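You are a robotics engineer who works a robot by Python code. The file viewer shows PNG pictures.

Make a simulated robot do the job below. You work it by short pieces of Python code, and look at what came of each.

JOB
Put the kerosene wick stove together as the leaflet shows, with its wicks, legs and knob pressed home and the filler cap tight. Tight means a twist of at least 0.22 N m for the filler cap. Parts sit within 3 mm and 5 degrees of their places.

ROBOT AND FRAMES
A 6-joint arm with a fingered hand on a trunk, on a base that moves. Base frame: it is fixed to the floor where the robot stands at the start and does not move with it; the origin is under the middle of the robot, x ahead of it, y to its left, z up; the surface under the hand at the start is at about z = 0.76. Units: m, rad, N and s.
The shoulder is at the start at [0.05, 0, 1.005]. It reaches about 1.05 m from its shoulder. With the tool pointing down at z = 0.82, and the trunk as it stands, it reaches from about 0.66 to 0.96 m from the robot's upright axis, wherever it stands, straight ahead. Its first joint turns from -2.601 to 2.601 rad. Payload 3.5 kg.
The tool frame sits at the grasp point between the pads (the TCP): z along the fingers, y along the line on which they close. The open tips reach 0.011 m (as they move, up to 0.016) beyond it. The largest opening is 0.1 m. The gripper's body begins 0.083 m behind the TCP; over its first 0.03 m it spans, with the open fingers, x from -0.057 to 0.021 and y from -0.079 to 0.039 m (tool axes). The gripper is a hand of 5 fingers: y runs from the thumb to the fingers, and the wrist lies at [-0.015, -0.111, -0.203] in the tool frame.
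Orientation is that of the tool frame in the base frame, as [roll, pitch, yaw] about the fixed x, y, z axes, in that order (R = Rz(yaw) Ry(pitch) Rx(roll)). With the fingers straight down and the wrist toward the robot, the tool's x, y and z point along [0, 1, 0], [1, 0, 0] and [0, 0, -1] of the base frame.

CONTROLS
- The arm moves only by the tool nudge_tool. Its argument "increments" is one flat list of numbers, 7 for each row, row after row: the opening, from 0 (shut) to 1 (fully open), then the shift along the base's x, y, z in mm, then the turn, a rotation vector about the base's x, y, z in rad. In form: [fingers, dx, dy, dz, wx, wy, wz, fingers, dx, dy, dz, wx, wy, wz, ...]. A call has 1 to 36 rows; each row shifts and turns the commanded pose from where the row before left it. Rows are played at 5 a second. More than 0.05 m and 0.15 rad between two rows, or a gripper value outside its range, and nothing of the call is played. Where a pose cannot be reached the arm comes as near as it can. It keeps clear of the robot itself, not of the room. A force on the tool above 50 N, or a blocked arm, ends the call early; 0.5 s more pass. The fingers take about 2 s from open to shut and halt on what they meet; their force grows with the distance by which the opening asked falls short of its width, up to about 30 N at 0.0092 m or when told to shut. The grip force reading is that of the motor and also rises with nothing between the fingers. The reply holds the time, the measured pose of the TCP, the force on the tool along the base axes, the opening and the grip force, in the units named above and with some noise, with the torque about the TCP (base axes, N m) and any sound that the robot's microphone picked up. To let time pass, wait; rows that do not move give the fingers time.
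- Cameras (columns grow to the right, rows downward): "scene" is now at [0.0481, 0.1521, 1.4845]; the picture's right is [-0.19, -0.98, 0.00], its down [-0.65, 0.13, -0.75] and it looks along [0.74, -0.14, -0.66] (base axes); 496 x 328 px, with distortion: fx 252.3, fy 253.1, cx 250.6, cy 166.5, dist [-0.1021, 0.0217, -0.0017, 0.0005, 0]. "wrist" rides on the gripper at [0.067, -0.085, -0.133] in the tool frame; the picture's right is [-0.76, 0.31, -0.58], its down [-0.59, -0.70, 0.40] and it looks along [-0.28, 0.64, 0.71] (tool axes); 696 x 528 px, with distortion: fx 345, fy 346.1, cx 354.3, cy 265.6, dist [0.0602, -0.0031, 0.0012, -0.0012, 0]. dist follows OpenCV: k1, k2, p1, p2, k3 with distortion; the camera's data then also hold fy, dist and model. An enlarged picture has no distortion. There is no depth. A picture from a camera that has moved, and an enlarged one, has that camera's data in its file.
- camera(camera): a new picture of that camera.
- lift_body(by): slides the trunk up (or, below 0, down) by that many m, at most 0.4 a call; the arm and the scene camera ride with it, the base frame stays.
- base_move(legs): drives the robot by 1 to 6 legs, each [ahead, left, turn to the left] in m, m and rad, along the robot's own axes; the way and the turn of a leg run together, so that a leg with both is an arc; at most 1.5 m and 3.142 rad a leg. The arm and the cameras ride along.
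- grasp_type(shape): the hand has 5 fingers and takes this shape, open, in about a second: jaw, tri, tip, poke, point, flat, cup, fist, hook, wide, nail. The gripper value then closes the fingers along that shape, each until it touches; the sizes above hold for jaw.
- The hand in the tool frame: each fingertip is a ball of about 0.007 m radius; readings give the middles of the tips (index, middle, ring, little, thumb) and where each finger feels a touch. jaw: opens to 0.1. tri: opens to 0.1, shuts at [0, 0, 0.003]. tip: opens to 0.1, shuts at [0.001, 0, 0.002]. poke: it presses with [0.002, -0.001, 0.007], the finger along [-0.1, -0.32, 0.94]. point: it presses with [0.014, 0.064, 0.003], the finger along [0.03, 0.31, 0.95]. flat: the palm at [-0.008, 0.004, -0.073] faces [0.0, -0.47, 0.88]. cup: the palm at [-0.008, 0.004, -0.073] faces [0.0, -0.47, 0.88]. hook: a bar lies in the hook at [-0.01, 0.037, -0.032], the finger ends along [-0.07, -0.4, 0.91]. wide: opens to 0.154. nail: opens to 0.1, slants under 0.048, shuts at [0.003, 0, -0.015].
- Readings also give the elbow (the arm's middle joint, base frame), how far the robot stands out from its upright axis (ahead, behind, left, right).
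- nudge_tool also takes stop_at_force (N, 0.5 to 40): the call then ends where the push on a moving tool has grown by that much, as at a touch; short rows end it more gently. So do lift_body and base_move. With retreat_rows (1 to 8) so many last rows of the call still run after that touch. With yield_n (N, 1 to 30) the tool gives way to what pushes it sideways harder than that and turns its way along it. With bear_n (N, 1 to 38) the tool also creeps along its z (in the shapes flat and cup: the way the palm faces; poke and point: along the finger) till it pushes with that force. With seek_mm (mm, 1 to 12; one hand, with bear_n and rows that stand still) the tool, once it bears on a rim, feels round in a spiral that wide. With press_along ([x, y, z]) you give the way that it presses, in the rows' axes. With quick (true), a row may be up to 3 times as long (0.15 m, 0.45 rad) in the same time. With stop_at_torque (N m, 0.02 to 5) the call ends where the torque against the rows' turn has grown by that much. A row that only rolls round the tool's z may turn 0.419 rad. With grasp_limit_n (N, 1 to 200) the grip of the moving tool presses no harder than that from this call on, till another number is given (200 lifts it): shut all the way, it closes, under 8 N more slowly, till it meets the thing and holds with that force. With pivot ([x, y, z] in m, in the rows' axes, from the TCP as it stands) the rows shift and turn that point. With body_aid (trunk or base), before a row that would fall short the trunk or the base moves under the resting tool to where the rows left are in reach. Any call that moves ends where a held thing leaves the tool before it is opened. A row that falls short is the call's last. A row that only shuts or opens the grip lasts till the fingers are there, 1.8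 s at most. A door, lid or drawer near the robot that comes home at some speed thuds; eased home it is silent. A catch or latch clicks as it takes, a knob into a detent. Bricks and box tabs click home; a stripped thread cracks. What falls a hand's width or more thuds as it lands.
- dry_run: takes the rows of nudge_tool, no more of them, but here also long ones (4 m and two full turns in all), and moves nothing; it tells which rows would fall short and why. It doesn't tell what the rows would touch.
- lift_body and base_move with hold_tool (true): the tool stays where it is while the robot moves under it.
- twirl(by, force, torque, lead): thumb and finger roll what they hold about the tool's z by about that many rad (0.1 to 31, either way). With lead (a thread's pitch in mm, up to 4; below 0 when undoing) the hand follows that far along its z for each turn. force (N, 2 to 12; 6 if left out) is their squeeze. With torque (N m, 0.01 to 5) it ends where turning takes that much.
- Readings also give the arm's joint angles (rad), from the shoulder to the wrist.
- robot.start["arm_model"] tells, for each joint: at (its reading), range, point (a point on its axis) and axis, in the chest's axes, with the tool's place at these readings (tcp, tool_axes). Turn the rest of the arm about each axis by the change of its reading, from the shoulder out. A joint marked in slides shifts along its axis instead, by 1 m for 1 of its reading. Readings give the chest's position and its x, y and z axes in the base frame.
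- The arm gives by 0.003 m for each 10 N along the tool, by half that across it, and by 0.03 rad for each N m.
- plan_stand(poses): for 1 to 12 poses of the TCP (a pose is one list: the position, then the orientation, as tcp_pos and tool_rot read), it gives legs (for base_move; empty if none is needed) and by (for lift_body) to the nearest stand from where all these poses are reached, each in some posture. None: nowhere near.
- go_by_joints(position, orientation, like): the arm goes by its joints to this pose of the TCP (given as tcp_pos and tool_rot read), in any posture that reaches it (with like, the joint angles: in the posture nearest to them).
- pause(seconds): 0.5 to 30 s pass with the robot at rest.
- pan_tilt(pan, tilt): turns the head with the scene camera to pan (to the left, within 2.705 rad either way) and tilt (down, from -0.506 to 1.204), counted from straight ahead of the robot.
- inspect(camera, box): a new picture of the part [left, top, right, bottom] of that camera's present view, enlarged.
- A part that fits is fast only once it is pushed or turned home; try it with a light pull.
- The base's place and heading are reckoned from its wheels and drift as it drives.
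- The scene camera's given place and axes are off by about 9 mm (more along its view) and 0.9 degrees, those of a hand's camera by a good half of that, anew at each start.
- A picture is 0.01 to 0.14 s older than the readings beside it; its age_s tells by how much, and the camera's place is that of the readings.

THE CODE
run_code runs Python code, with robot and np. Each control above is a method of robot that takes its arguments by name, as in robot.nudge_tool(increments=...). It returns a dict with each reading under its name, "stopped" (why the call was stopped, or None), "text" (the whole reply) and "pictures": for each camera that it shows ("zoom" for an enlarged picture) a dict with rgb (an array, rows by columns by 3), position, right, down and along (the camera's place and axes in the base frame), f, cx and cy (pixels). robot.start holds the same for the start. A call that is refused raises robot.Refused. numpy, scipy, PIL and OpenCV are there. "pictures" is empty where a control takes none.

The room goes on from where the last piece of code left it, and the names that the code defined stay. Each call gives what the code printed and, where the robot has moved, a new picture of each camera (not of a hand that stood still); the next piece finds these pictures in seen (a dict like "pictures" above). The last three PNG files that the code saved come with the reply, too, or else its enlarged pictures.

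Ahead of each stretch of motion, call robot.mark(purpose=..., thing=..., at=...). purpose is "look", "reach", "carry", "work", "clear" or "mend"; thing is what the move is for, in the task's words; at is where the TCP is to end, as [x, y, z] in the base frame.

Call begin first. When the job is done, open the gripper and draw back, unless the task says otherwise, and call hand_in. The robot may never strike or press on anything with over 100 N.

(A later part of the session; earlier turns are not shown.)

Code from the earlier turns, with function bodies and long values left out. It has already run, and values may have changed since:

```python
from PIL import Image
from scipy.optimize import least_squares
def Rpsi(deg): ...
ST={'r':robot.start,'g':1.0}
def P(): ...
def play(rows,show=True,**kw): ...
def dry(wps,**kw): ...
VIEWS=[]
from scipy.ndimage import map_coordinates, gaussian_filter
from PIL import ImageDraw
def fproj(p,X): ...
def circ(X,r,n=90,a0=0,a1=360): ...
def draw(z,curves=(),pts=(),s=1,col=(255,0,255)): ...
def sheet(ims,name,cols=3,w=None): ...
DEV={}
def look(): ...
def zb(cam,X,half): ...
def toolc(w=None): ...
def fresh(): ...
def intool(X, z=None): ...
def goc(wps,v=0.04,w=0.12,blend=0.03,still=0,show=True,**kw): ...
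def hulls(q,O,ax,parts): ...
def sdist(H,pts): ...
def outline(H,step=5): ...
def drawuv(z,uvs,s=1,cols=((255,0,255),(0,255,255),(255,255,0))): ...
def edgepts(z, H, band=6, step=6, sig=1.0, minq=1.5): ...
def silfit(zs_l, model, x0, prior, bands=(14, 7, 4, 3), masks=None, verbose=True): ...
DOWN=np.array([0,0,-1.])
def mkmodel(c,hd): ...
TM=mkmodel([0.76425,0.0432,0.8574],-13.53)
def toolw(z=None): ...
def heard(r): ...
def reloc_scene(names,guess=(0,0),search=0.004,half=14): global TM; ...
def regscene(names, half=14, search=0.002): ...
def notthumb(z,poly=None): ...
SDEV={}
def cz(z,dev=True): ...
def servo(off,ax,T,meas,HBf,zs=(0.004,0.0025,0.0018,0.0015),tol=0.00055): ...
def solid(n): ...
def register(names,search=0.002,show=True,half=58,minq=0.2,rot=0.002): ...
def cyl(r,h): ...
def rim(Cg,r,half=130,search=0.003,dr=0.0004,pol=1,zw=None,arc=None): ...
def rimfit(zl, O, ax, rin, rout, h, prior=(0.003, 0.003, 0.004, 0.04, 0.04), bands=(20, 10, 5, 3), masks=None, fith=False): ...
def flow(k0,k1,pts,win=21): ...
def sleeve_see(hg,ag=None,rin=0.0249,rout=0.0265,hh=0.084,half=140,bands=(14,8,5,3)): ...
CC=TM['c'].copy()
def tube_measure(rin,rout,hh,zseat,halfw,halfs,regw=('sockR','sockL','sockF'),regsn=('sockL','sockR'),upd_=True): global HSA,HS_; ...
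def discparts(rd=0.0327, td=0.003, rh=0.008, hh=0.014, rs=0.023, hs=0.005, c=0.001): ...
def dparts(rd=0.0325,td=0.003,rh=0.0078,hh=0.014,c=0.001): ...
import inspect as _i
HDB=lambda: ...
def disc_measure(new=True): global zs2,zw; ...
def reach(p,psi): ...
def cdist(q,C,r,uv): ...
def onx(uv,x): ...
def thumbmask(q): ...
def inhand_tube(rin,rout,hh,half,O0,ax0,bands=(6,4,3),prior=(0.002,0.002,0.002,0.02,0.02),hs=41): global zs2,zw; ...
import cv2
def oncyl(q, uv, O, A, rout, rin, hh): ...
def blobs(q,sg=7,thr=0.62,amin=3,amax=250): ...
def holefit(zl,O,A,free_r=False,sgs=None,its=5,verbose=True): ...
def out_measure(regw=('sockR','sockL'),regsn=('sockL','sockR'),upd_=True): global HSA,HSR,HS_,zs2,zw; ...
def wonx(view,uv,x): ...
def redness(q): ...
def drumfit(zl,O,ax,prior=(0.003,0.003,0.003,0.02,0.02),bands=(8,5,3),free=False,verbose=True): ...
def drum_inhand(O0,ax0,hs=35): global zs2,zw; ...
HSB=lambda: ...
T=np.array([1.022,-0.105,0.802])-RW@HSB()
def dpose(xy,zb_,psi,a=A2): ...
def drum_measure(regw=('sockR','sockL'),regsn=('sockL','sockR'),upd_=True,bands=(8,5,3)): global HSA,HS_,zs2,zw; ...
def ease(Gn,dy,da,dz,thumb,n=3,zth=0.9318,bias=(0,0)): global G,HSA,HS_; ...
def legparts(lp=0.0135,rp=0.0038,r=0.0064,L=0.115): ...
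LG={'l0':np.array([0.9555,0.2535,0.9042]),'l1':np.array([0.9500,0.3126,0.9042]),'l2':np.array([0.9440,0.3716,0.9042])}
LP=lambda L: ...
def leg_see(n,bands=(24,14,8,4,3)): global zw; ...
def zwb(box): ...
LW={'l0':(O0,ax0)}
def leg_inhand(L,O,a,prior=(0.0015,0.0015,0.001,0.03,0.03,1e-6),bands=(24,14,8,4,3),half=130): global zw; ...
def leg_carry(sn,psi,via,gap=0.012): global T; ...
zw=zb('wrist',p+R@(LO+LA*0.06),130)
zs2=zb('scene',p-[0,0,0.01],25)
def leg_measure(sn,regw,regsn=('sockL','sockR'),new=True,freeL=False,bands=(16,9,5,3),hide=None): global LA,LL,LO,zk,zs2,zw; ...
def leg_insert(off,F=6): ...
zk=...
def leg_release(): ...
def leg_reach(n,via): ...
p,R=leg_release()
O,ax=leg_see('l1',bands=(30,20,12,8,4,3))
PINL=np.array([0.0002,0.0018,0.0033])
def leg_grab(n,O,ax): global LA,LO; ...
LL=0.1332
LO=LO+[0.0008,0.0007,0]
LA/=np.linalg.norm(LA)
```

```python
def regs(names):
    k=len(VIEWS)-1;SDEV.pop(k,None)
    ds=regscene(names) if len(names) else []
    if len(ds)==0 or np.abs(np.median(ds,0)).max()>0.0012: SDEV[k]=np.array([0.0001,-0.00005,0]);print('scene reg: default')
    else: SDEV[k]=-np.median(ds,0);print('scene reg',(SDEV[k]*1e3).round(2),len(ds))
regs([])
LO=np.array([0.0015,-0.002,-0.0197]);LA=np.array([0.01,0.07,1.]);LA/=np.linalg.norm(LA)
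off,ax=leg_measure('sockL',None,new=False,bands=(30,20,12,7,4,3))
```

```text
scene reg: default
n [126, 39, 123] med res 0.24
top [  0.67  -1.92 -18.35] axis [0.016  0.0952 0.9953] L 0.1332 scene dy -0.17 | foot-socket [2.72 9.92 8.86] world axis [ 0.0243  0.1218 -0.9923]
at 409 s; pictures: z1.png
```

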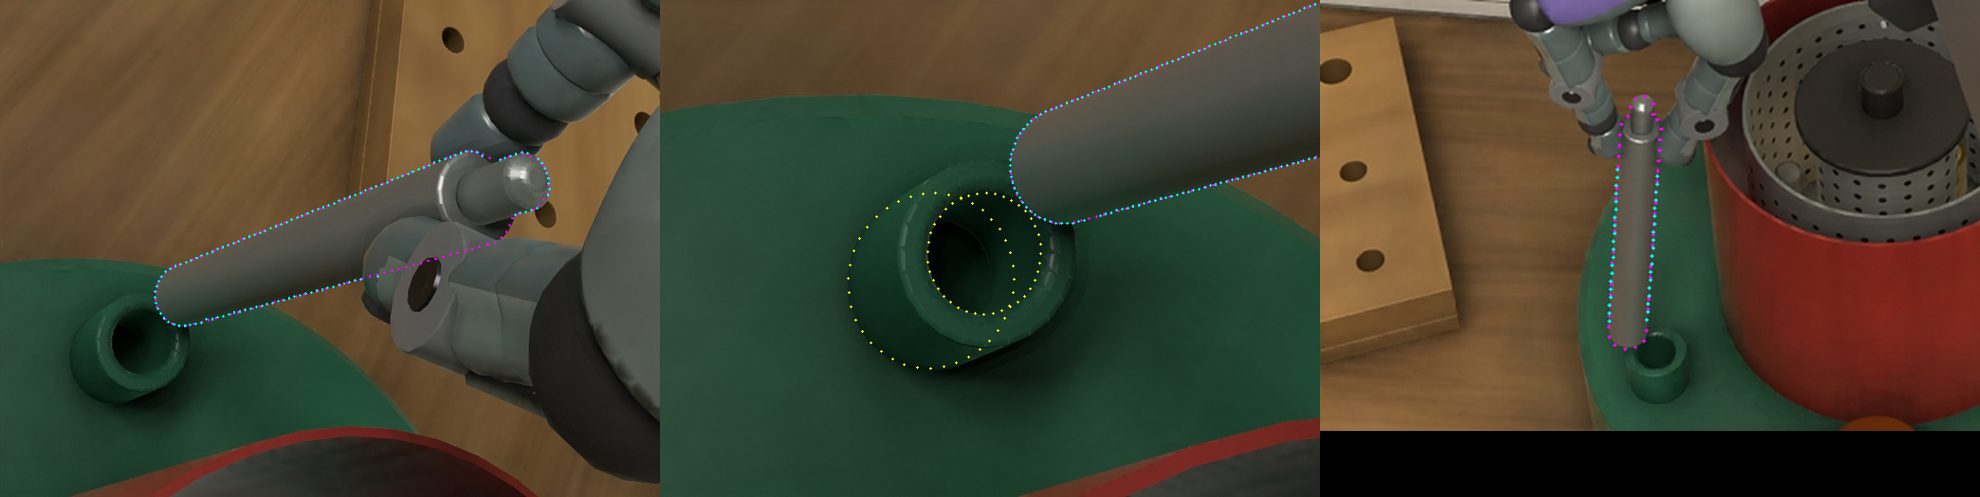

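```python
off,ok=servo(off,ax,T,lambda:leg_measure('sockL',['~sockL'],regsn=(),bands=(20,12,7,4,3)),lambda:LO+LA*LL,zs=(0.0045,),tol=0.0007);print(ok,ST['r']['fingertips'],ST['r'].get('touch'))
```

```text
move [ 0.04  3.36 -3.5 ]
view 124 cam in tool [  65.4  -85.9 -131. ]
reg 124 [ 0.3 -1.5 -1.2  2.1 -3.5 -2.7] ['sockL'] [0. 0.]
scene reg: default
n [70, 39, 48] med res 0.51
top [ -1.42  -2.01 -18.12] axis [0.046  0.0791 0.9958] L 0.1332 scene dy -0.62 | foot-socket [-2.17 -1.57  4.  ] world axis [-0.0336 -0.0056 -0.9994]
False [[0.0017, 0.0106, 0.0018], [-0.0081, -0.0152, -0.0484], [-0.0225, -0.0192, -0.0555], [-0.0324, -0.0175, -0.0628], [-0.0021, -0.0119, 0.0027]] [[0.0012, 0.0061, 0.0028], None, None, None, [-0.0009, -0.0061, 0.0025]]
at 410 s; pictures: scene, wrist, z1.png
```

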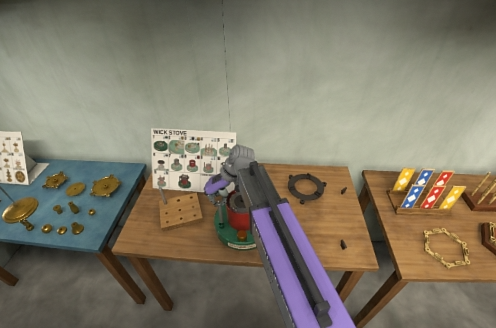

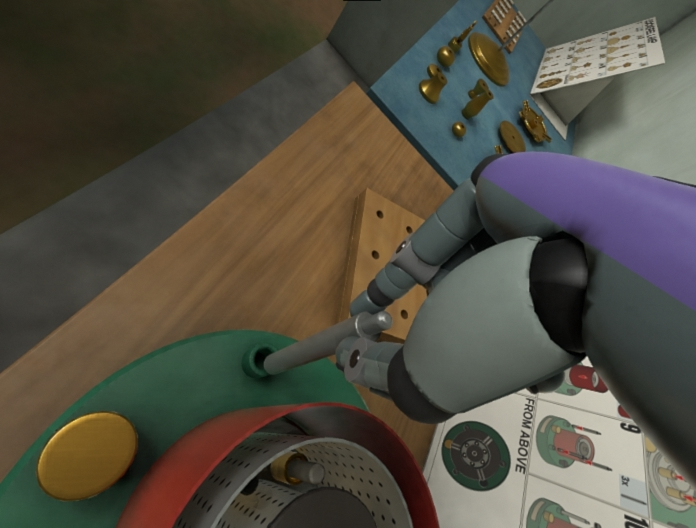

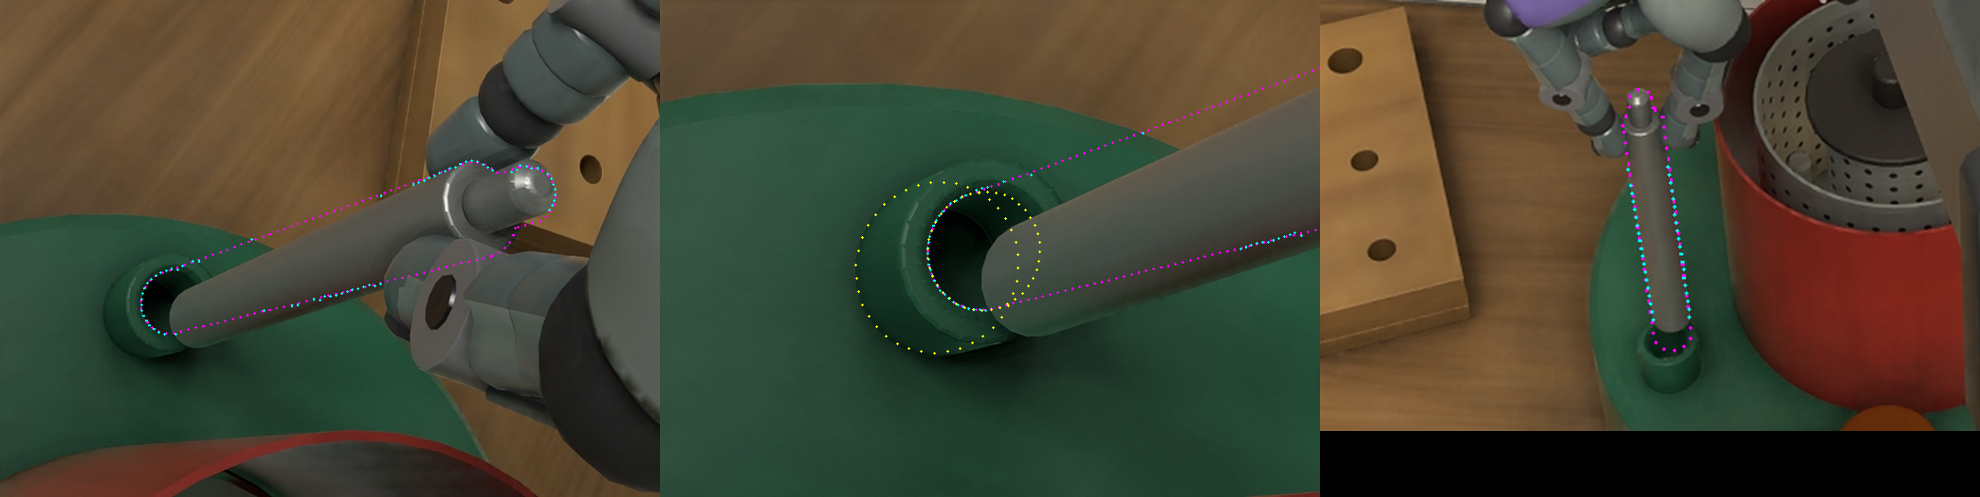

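```python
def leg_measure(sn,regw,regsn=(),new=True,hide=None,zoomed=False):
    global LO,LA,LL,zw,zs2,zk
    if new: V=look();register(regw,search=0.004,minq=0.15,rot=0.003);regs(list(regsn))
    p,R=toolw();zw=zb('wrist',p+R@(LO+LA*0.06),110);zs2=zb('scene',p-[0,0,0.045],30);zk=zb('wrist',T,58);qs=cz(zs2);qw=cz(zw)
    v0=fproj(qs,p-[0,0,0.016])[0][1]+4;v1=fproj(qs,(p+R@(LO+LA*(LL-0.012))) if hide is None else np.r_[T[:2],hide])[0][1]
    def md(x):
        d=np.array([x[3],x[4],1.]);d/=np.linalg.norm(d);m=(p+R@x[:3],R@d,LP(LL));return [m,(m[0]+[0,x[5],0],m[1],m[2]),m]
    # coarse search on a grey-metal mask in the hand camera
    im=gaussian_filter(qw['rgb'].astype(float),(1,1,0))+3;lg=np.log(im);grey=((np.abs(lg[...,0]-lg[...,1]-0.03)<0.2)&(np.abs(lg[...,1]-lg[...,2]-0.06)<0.25)&(im.sum(2)>90)).astype(np.float32)
    pin=LO+LA*(0.0033-LO[2]);best=None;ucut=fproj(qw,p+R@(pin+LA*0.025))[0][0];W=(2*grey-1);W[:,int(ucut):]=0
    for tx in np.arange(-0.14,0.141,0.01):
        for ty in np.arange(-0.14,0.141,0.01):
            d=np.array([tx,ty,1.]);d/=np.linalg.norm(d);o=pin-d*(0.0033-LO[2]);h,uv=hulls(qw,p+R@o,R@d,LP(LL)[1:])[0]
            M=np.zeros(W.shape,np.uint8);cv2.fillConvexPoly(M,np.round(uv[h.vertices]).astype(np.int32),1);s=W[M>0].sum()
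            if best is None or s>best[0]: best=(s,o,tx,ty)
    mk=[notthumb(zw),lambda e:(e[:,1]>v0)&(e[:,1]<v1),notthumb(zk)];zl=[zw,zs2,zk]
    x,ims=silfit(zl,md,[*best[1],best[2],best[3],0],(0.0015,0.001,0.001,0.03,0.03,0.001),bands=(12,8,5,3),masks=mk)
    d=np.array([x[3],x[4],1.]);d/=np.linalg.norm(d);LO,LA=x[:3].copy(),d;off=p+R@(LO+LA*LL)-T
    print('coarse',np.round(best[2:],2),'top',(LO*1e3).round(2),'axis',d,'pinch',((LO+LA*(0.0033-LO[2]))*1e3).round(2),'scene dy',round(x[5]*1e3,2),'| foot-socket',(off*1e3).round(2),'world axis',R@d)
    dd=ImageDraw.Draw(ims[2])
    for u,v in fproj(cz(zk),np.vstack([circ(TM[sn],0.0073,40),circ(np.r_[T[:2],0.8205],0.011,40)])): dd.ellipse([u-1,v-1,u+1,v+1],fill='yellow')
    sheet([ims[0].resize((660,497)),ims[2].resize((660,497)),ims[1].resize((660,431))],'z1.png')
    return off,R@d
off,ax=leg_measure('sockL',None,new=False)
```

```text
n [127, 38, 137] med res 0.24
coarse [-0.03  0.1 ] top [ -0.49  -1.62 -18.69] axis [-0.0173  0.0795  0.9967] pinch [-0.87  0.13  3.23] scene dy -0.32 | foot-socket [ 5.29 -2.49  4.51] world axis [ 0.0287 -0.0171 -0.9994]
at 410 s; pictures: z1.png
```

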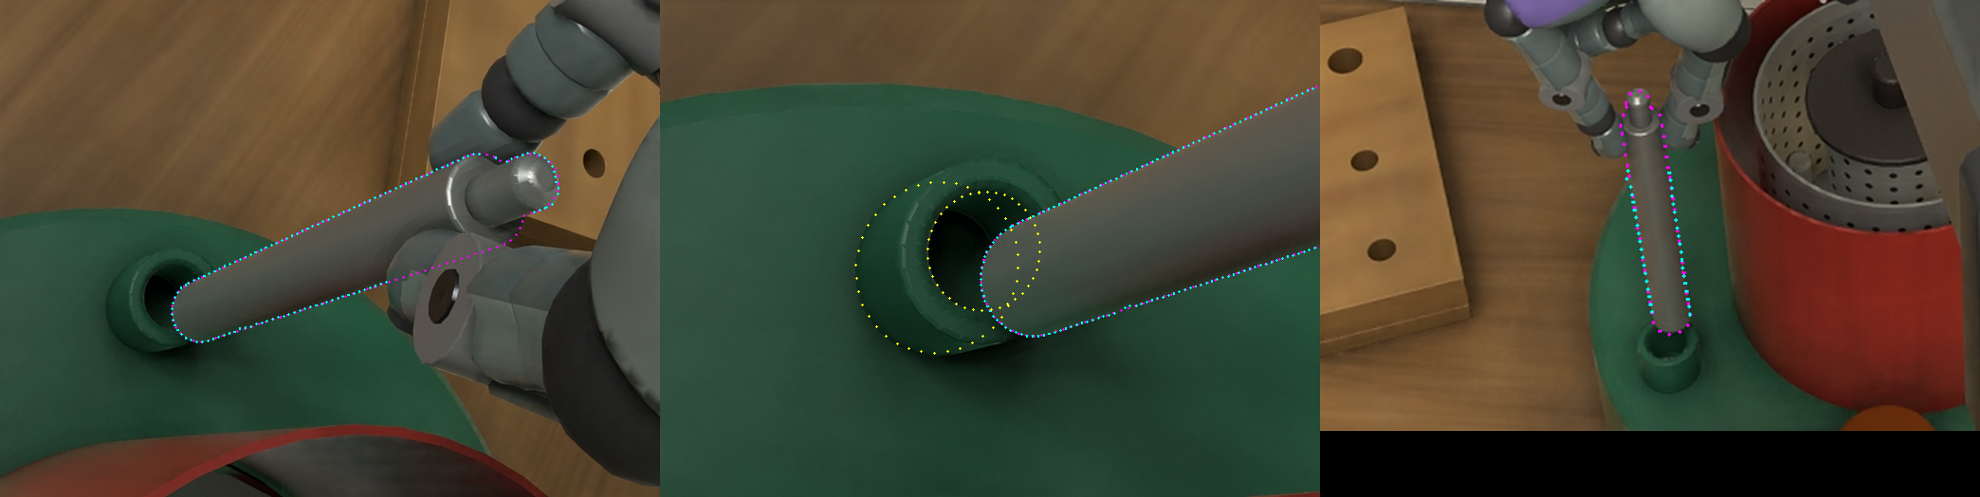

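```python
off,ok=servo(off,ax,T,lambda:leg_measure('sockL',['~sockL']),lambda:LO+LA*LL,zs=(0.003,),tol=0.0007);print(ok,ST['r']['clock'],ST['r']['fingertips'],ST['r'].get('touch'),ST['r']['grasp_force'])
```

```text
move [-1.71  0.27 -1.42]
view 125 cam in tool [  64.4  -86.5 -134.3]
reg 125 [-1.  -1.8 -1.6  1.4 -1.3 -2.4] ['sockL'] [-0.  0.]
scene reg: default
n [128, 36, 151] med res 0.24
coarse [-0.02  0.1 ] top [ -0.4   -1.64 -18.67] axis [-0.012   0.0789  0.9968] pinch [-0.66  0.09  3.23] scene dy -0.09 | foot-socket [-0.2  -0.37  4.25] world axis [-0.0017 -0.0027 -1.    ]
True 410.8 [[0.0017, 0.0106, 0.0018], [-0.0081, -0.0152, -0.0484], [-0.0225, -0.0192, -0.0555], [-0.0324, -0.0175, -0.0628], [-0.0008, -0.0122, 0.0031]] [[0.0007, 0.0063, 0.0031], None, None, None, [-0.0002, -0.0063, 0.0029]] 15.9
at 411 s; pictures: scene, wrist, z1.png
```

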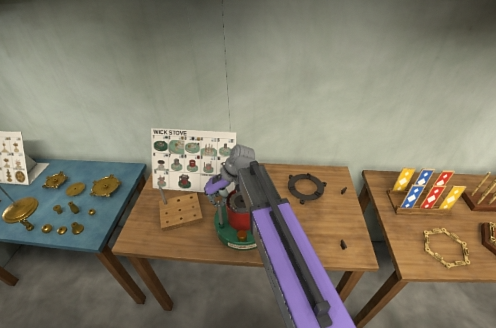

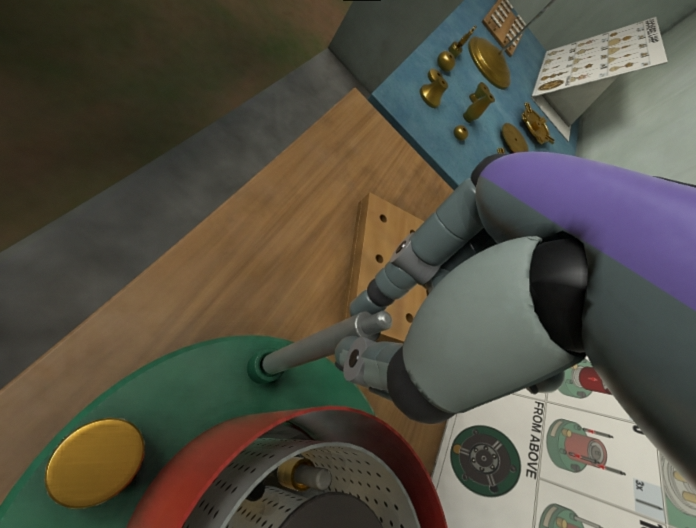

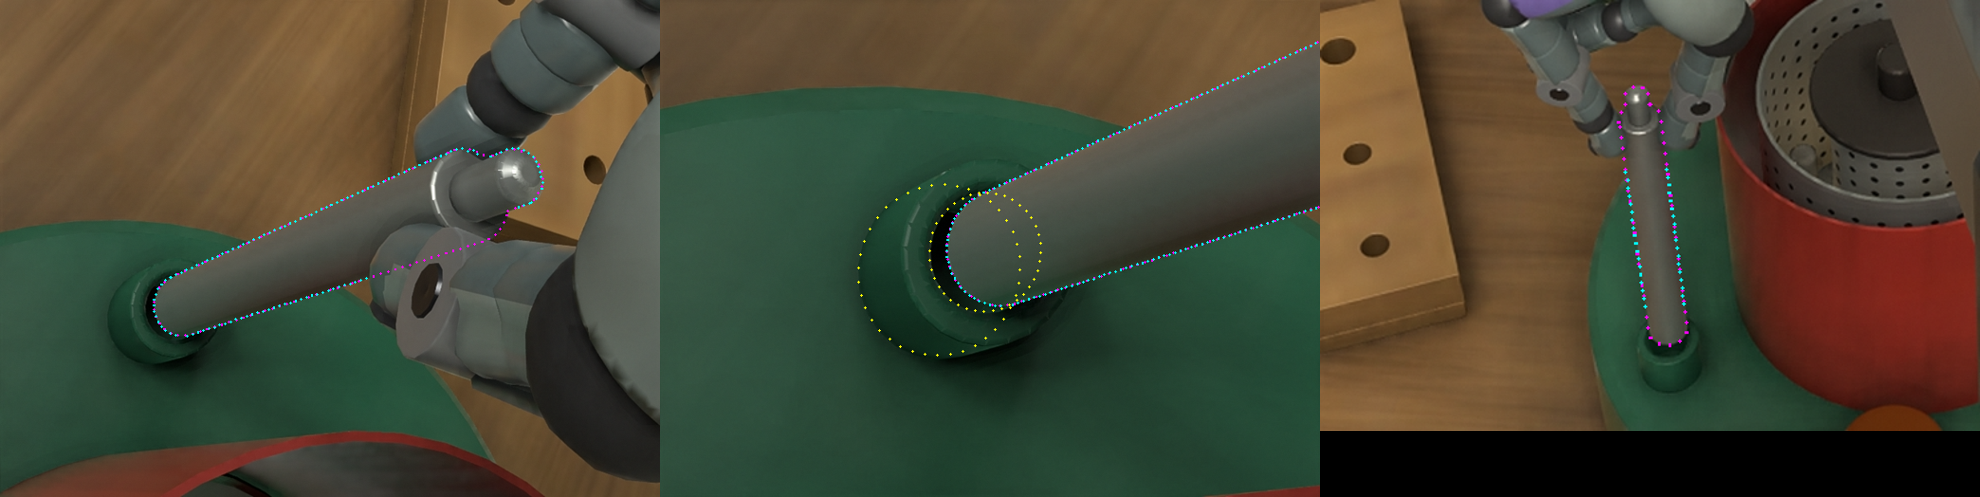

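```python
r,dz=leg_insert(off)
V=look();zk=zb('wrist',T+[0,0,0.05],110);zs2=zb('scene',T+[0,0,0.06],35);sheet([Image.fromarray(zk['rgb']),Image.fromarray(zs2['rgb']).resize((800,523))],'z1.png')
```

```text
t 412.8 p [0.7394 0.1348 0.9518] tilt/psi [ 0.86  4.85 79.61] F [0.4, -0.4, -0.7] T [-0.01, -0.01, 0.0] gap 0.0045 gf 16.4 STOP: stopped in row 7: the force on the tool changed by as much as was asked; the commanded pose now lies on the row's line, as far along as the tool got
depth 2.0 [] [[0.0011, 0.0059, 0.0031], None, None, None, [0.001, -0.007, 0.0028]]
view 126 cam in tool [  65.7  -87.1 -133.6]
at 413 s; pictures: scene, wrist, z1.png
```

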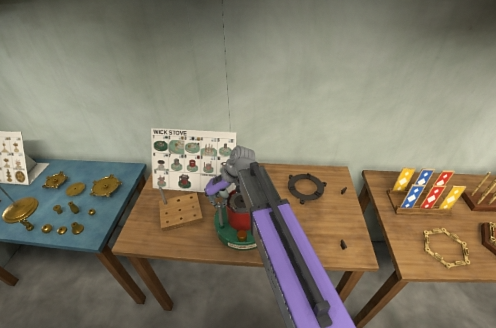

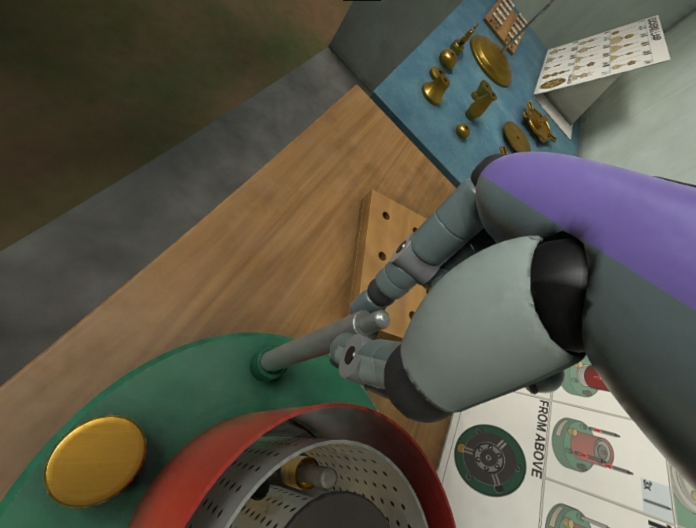

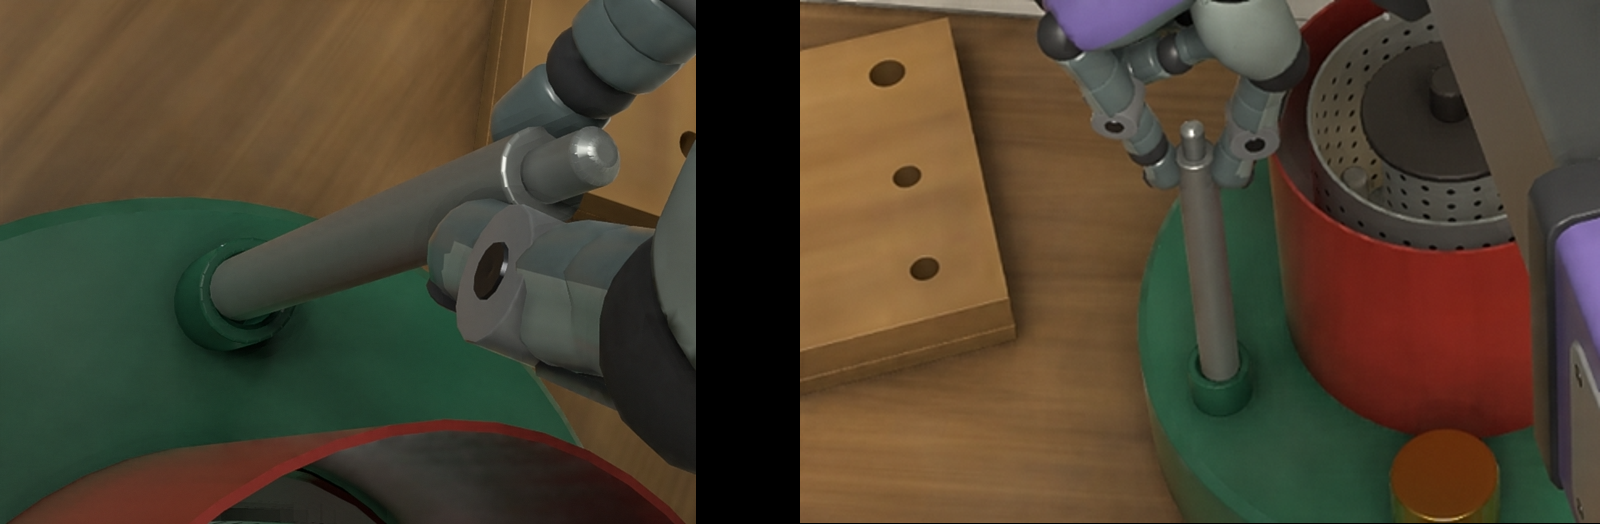

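```python
register(['~sockL'],search=0.003,minq=0.1,rot=0.003);regs([])
off,ax=leg_measure('sockL',None,new=False)
zk2=zb('wrist',T,58);zs3=zb('scene',T,12)
sheet([Image.fromarray(zk2['rgb']).resize((1044,786),Image.LANCZOS),draw(cz(zs3),[circ(TM['sockL'],0.0073,40),circ(np.r_[T[:2],0.8205],0.011,40)],s=1.8)],'z2.png')
```

```text
reg 126 [ 0.  -1.2 -1.2  2.5 -3.  -2.5] [] []
scene reg: default
n [128, 37, 158] med res 0.24
coarse [0.   0.11] top [  0.66  -1.83 -18.74] axis [-0.005   0.0868  0.9962] pinch [0.54 0.08 3.22] scene dy -0.79 | foot-socket [-2.39  0.66 -1.31] world axis [-0.0061  0.0071 -1.    ]
at 413 s; pictures: z1.png
```

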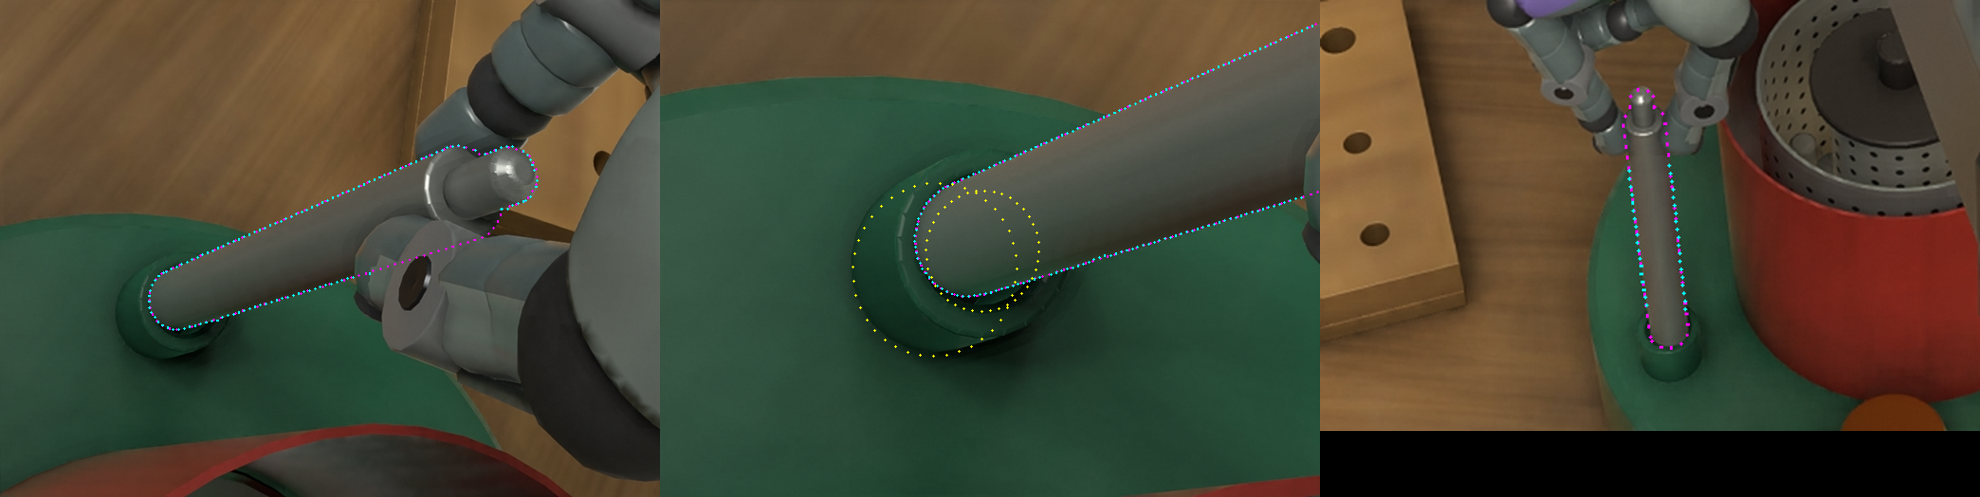

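```python
z0=fresh()[0][2]
r=play([[0,1.7,-0.3,0.8,0,0,0],[0,0,0,-1.5,0,0,0],[0,0,0,-2,0,0,0]]+[[0,0,0,-2.5,0,0,0]]*8,stop_at_force=6);dz=(z0-fresh()[0][2])*1e3
print('sank',dz,heard(r),r.get('touch'))
V=look();zk=zb('wrist',T+[0,0,0.05],110);zs2=zb('scene',T+[0,0,0.06],35);sheet([Image.fromarray(zk['rgb']),Image.fromarray(zs2['rgb']).resize((800,523))],'z1.png')
```

```text
t 415.6 p [0.7361 0.1326 0.9332] tilt/psi [ 1.09  4.85 79.63] F [-10.6, -0.2, -1.8] T [0.0, -0.18, -0.02] gap 0.0005 gf 16.3 STOP: stopped in row 11: the force on the tool changed by as much as was asked; the commanded pose now lies on the row's line, as far along as the tool got
sank 17.8139388941867 ['heard: snap'] [None, None, None, None, [-0.0018, -0.0003, 0.0]]
view 127 cam in tool [  65.6  -84.5 -134.4]
at 416 s; pictures: scene, wrist, z1.png
```

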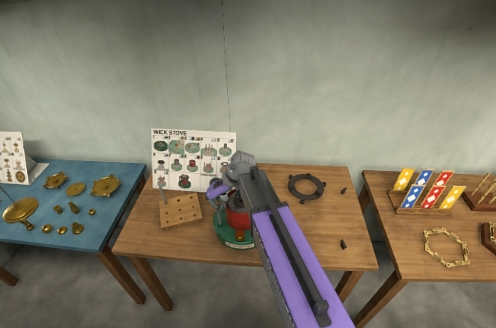

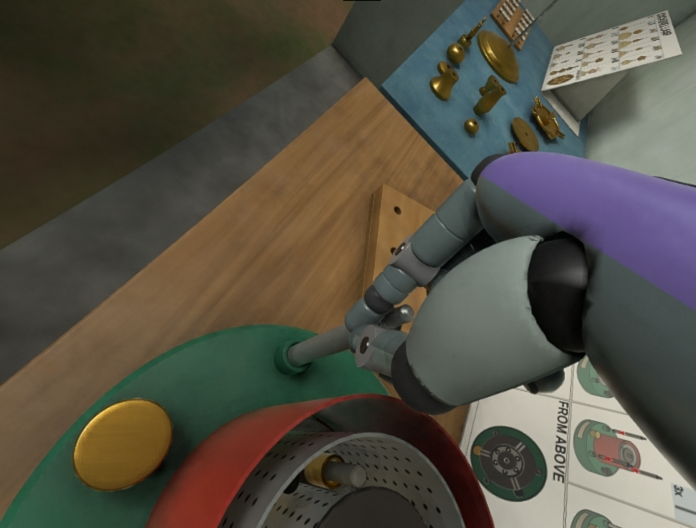

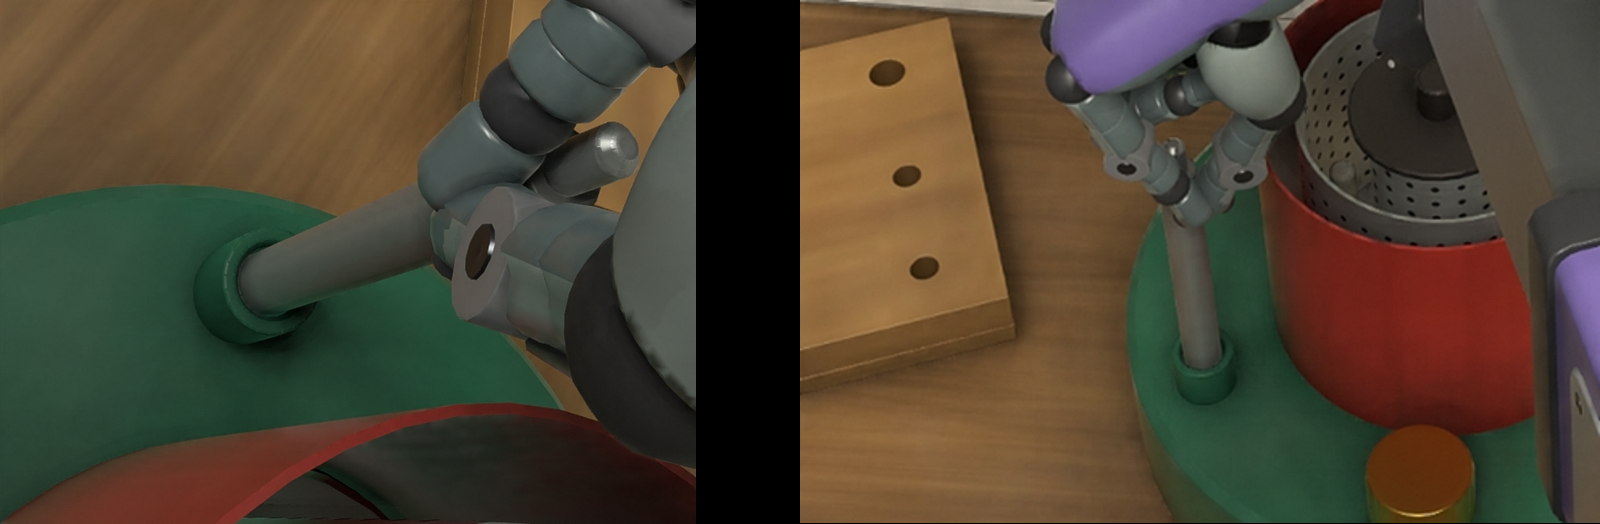

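```python
robot.mark(purpose='clear',thing='leg',at=[float(v) for v in P()+[0,0,0.04]])
r=play([[0.2,-1.5,0,0,0,0,0],[0.36,0,0,0,0,0,0]]);print(r.get('touch'))
V=look();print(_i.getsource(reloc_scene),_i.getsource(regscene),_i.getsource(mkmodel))
zs2=zb('scene',CC+[0,0.03,0],45);q=cz(zs2)
draw(q,[circ(TM['sockL'],0.0073,30),circ(np.r_[CC[:2],0.9278],0.0678),circ(np.r_[TM['neck'][:2],0.8467] if 'neck' in TM else CC,0.019,40)],s=2).save('z1.png');print(TM.keys())
```

```text
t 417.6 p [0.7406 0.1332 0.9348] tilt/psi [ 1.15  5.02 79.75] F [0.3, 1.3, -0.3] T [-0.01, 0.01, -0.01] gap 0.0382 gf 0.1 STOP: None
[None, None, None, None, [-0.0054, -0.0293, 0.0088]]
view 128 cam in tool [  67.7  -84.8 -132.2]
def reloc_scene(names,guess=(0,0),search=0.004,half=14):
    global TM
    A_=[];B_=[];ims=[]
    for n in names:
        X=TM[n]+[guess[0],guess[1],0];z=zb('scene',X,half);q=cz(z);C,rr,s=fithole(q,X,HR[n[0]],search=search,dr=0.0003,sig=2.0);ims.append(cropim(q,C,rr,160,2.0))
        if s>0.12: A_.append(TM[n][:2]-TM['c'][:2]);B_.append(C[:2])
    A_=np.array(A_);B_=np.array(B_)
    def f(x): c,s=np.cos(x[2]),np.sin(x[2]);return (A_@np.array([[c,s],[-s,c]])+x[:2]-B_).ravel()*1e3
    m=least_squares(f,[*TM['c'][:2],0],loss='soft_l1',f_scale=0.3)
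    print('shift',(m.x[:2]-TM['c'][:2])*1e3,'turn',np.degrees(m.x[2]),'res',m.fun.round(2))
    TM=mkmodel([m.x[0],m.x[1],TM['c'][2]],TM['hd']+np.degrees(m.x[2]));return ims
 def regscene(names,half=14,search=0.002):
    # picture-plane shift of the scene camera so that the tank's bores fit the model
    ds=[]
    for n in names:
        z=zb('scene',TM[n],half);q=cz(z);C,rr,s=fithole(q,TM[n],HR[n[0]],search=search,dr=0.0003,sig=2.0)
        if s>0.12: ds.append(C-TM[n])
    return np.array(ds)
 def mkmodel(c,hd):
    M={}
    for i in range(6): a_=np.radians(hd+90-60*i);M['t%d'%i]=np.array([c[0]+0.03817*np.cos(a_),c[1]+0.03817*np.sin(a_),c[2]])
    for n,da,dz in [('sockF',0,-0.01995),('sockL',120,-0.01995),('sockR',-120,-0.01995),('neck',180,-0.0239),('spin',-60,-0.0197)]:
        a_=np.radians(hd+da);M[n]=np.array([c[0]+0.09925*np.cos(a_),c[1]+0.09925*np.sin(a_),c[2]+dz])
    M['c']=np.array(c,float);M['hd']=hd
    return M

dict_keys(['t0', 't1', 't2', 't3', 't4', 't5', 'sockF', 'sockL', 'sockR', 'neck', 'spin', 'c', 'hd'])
at 418 s; pictures: scene, wrist, z1.png
```

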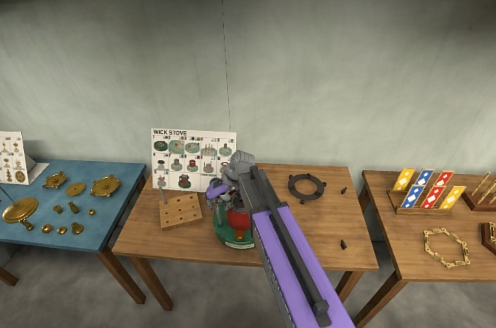

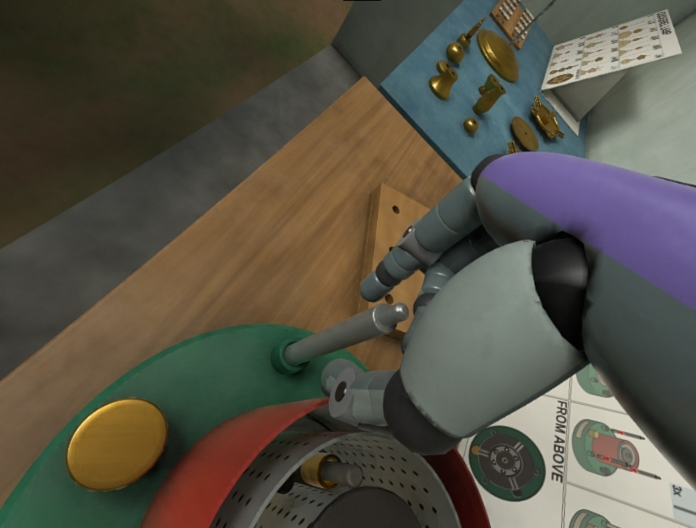

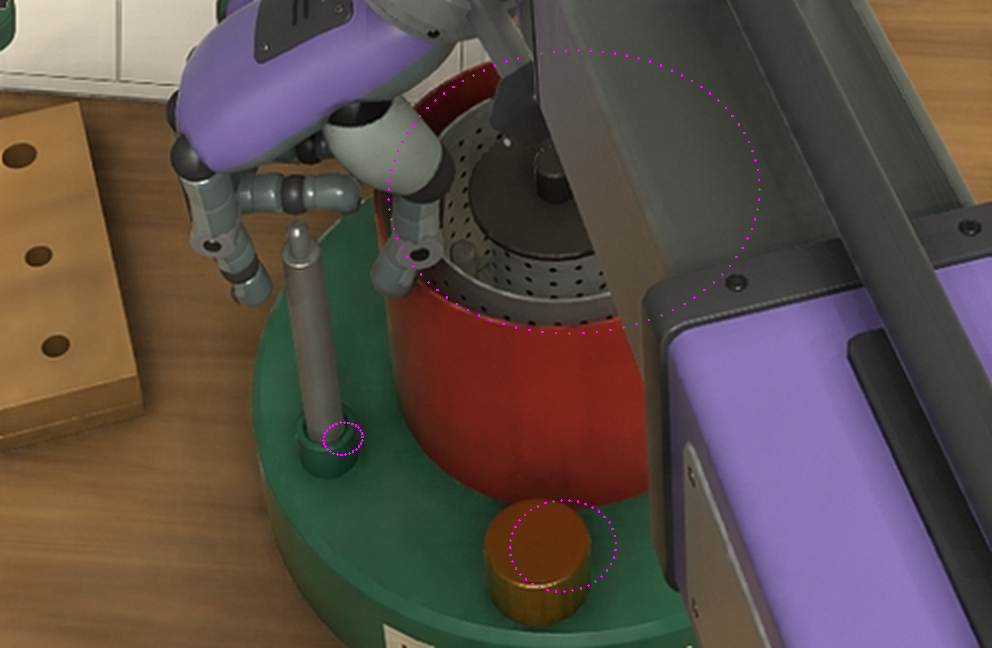

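```python
regs([]);DEV[len(VIEWS)-1]=np.array([0,-0.0016,-0.0013,0.002,-0.0026,-0.0025])
def tankfit(zl,legs,x0=(0,0,0),bands=(25,14,8,4,3),drum=True):
    qs=[cz(z) for z in zl];x=np.array(x0,float)
    def parts(x):
        M=mkmodel(TM['c']+[x[0],x[1],0],TM['hd']+np.degrees(x[2]));o=[(np.r_[M[n][:2],0.9537],DOWN,LP(0.114)) for n in legs]
        o.append((np.r_[M['neck'][:2],0.8467],DOWN,[[(0,0.018),(0.001,0.019),(0.02,0.019)]]))
        if drum: o.append((np.r_[M['c'][:2],0.9278],DOWN,cyl(0.0678,0.1073)))
        return o
    for b in bands:
        E=[[edgepts(q,hulls(q,*m),band=b) for m in parts(x)] for q in qs]
        f=lambda x:np.concatenate([sdist(hulls(q,*m),e) for q,es in zip(qs,E) for m,e in zip(parts(x),es) if len(e)])
        x=least_squares(f,x,loss='cauchy',f_scale=max(0.7,b/5),x_scale=[1e-3,1e-3,1e-2]).x
    print('tank shift',x[:2]*1e3,'turn',np.degrees(x[2]))
    return x,[drawuv(q,[np.vstack([outline(hulls(q,*m),7) for m in parts(x)])],s=1.37 if z['cam']=='wrist' else 1.92) for q,z in zip(qs,zl)]
x,ims=tankfit([zs2],['sockL'],(0.004,0.004,-0.04),bands=(10,6,4,3));ims[0].save('z2.png');TX=x
p,R=fresh()
r=leg_reach('l2',[(p+[0,0.003,0.042],Rpsi(78),0.34),((0.85,0.26,0.982),60,0.38)])
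O,ax=leg_see('l2',bands=(30,20,12,8,4,3))
```

```text
scene reg: default
tank shift [2.4092 5.1368] turn -2.228821344563006
t 420.4 p [0.9435 0.3746 0.9283] tilt/psi [ 0.17 -0.02 44.99] F [-0.6, -0.1, -0.1] T [0.0, 0.0, -0.02] gap 0.0395 gf 0.1 STOP: None
   cam-based [0.9434 0.3748 0.9276] [ 0.06 -0.13 44.9 ] err mm [1.  0.3 0.2]
view 129 cam in tool [  66.1  -85.1 -132. ]
n [99] med res 0.26
l2 [0.944  0.3754 0.9052] [-0.0103 -0.0053 -0.9999] top in hand [-0.0986  0.8086 22.4273]
at 420 s; pictures: scene, wrist, z2.png, z1.png
```

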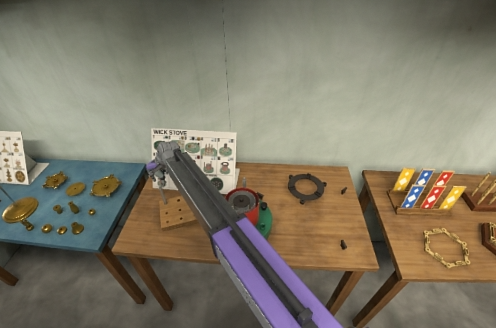

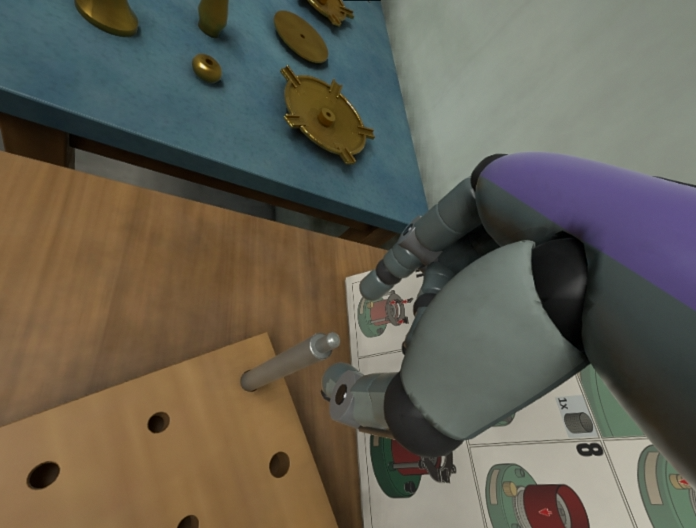

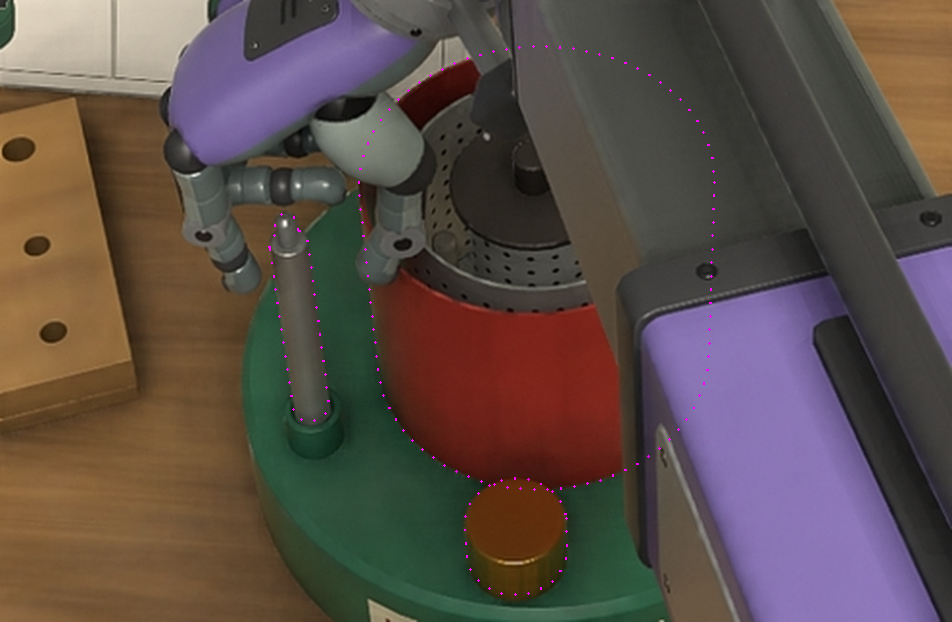

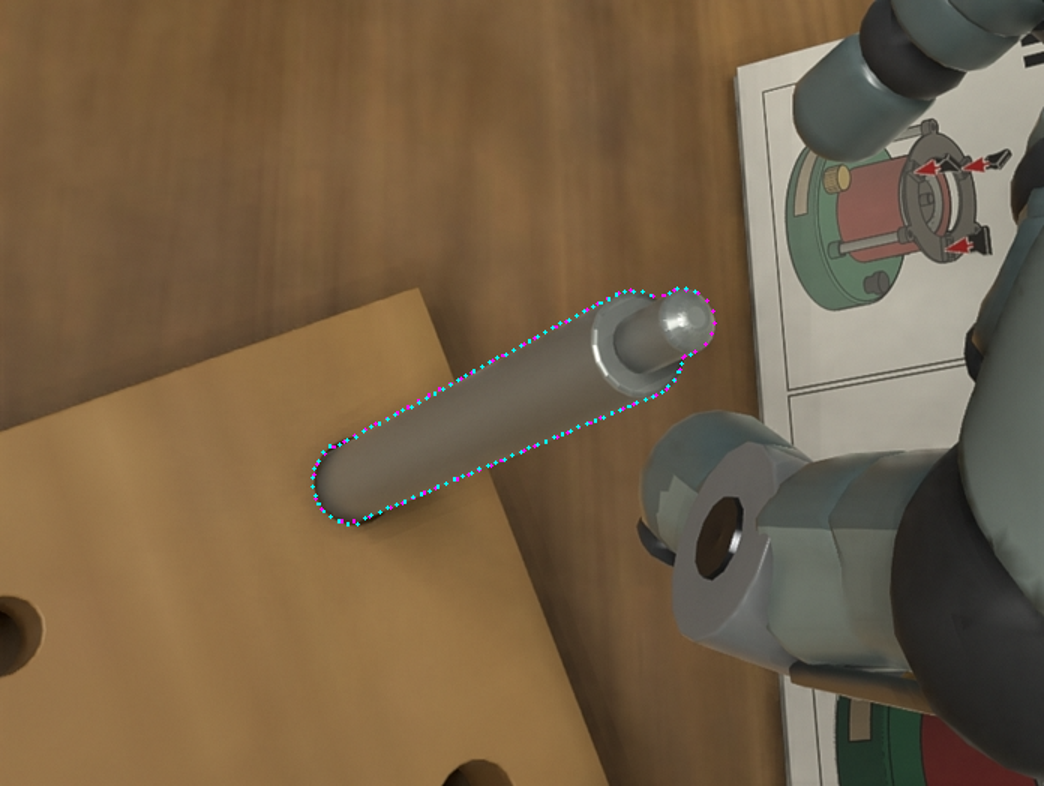

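```python
TM1=TM;TM=mkmodel(TM['c']+[TX[0],TX[1],0],TM['hd']+np.degrees(TX[2]));CC=TM['c'].copy()
regs([]);print('sockR resid',regscene(['sockR'],search=0.003)*1e3)
PINL=np.array([0.0011,0.0018,0.0033])
exec(_i.getsource(leg_grab).replace('grasp_limit_n=16','grasp_limit_n=12'))
r=leg_grab('l2',O,ax)
```

```text
scene reg: default
sockR resid [[-0.6929 -0.4523  0.    ]]
t 422.1 p [0.9416 0.3726 0.8835] tilt/psi [ 0.11 -0.03 44.87] F [-0.7, -0.7, 0.4] T [0.02, 0.0, -0.02] gap 0.0248 gf 0.0 STOP: None
   cam-based [0.941  0.372  0.8845] [ 0.09 -0.07 44.94] err mm [-2.3 -1.2 -0.8]
view 130 cam in tool [  65.5  -86.  -133.9]
n [119] med res 0.28
l2 [0.9437 0.3756 0.9037] [-0.0276 -0.0101 -0.9996] top in hand [  0.6251   4.4539 -19.1736]
grip point [0.8754 3.8082 4.0161]
t 424.3 p [0.9442 0.3747 0.8823] tilt/psi [ 0.17  0.03 45.56] F [0.3, 0.5, 0.0] T [0.03, 0.01, 0.03] gap 0.0164 gf 12.2 STOP: None
[1.5802 1.2595 0.002 ] [0.0006, 0.0119, 0.0027] [-0.0005, -0.0104, 0.0022] [[0.0015, 0.008, 0.0029], None, None, None, [-0.0004, -0.0056, 0.0023]]
view 131 cam in tool [  65.2  -86.4 -134.8]
n [117] med res 0.3
top [  0.3368   2.1611 -19.8694] axis [ 0.014  -0.0213  0.9997] L 0.11700000026301291 pinch [0.6623 1.6669 3.2924]
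at 424 s; pictures: scene, wrist, z1.png
```

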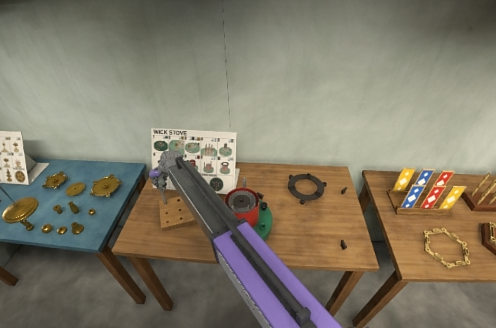

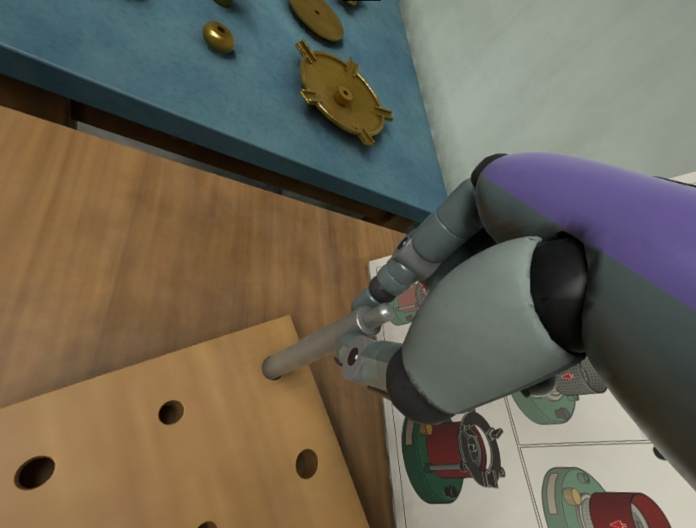

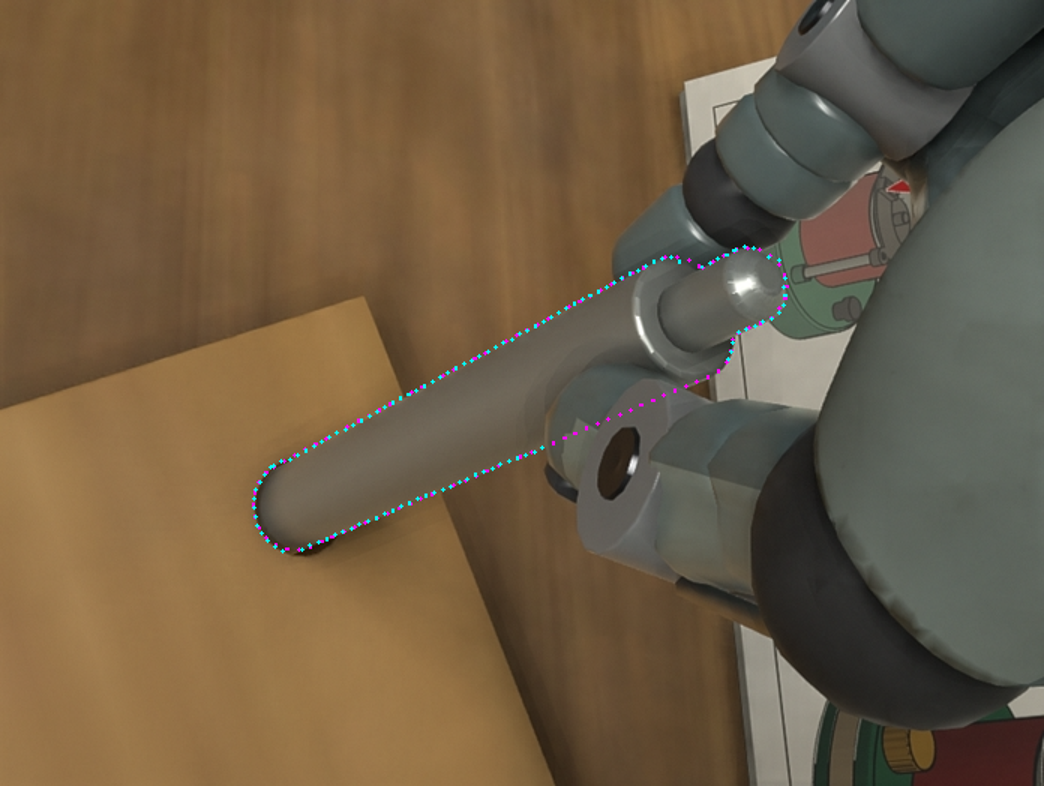

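```python
LO=LO+[0.0005,0.0003,0];LA=np.array([0.014,-0.022,1.]);LA/=np.linalg.norm(LA)
via=lambda p,t:[((0.85,0.30,0.965),52,0),((0.70,0.185,0.982),66,0),((0.655,0.075,0.984),74,0),((0.672,-0.005,0.984),79,0)]
T=np.r_[TM['sockR'][:2],0.8387];dry(via(None,None)+[(T+[0,0,0.12],80,0),(T+[0,0,0.093],80,0)])
```

```text
every row is in reach
fingertips at the last pose, as now bent (base frame): [[0.7, -0.015, 0.931], [0.704, -0.044, 0.979], [0.718, -0.05, 0.986], [0.727, -0.05, 0.995], [0.697, -0.037, 0.932]]
at 424 s; pictures: scene, wrist
```

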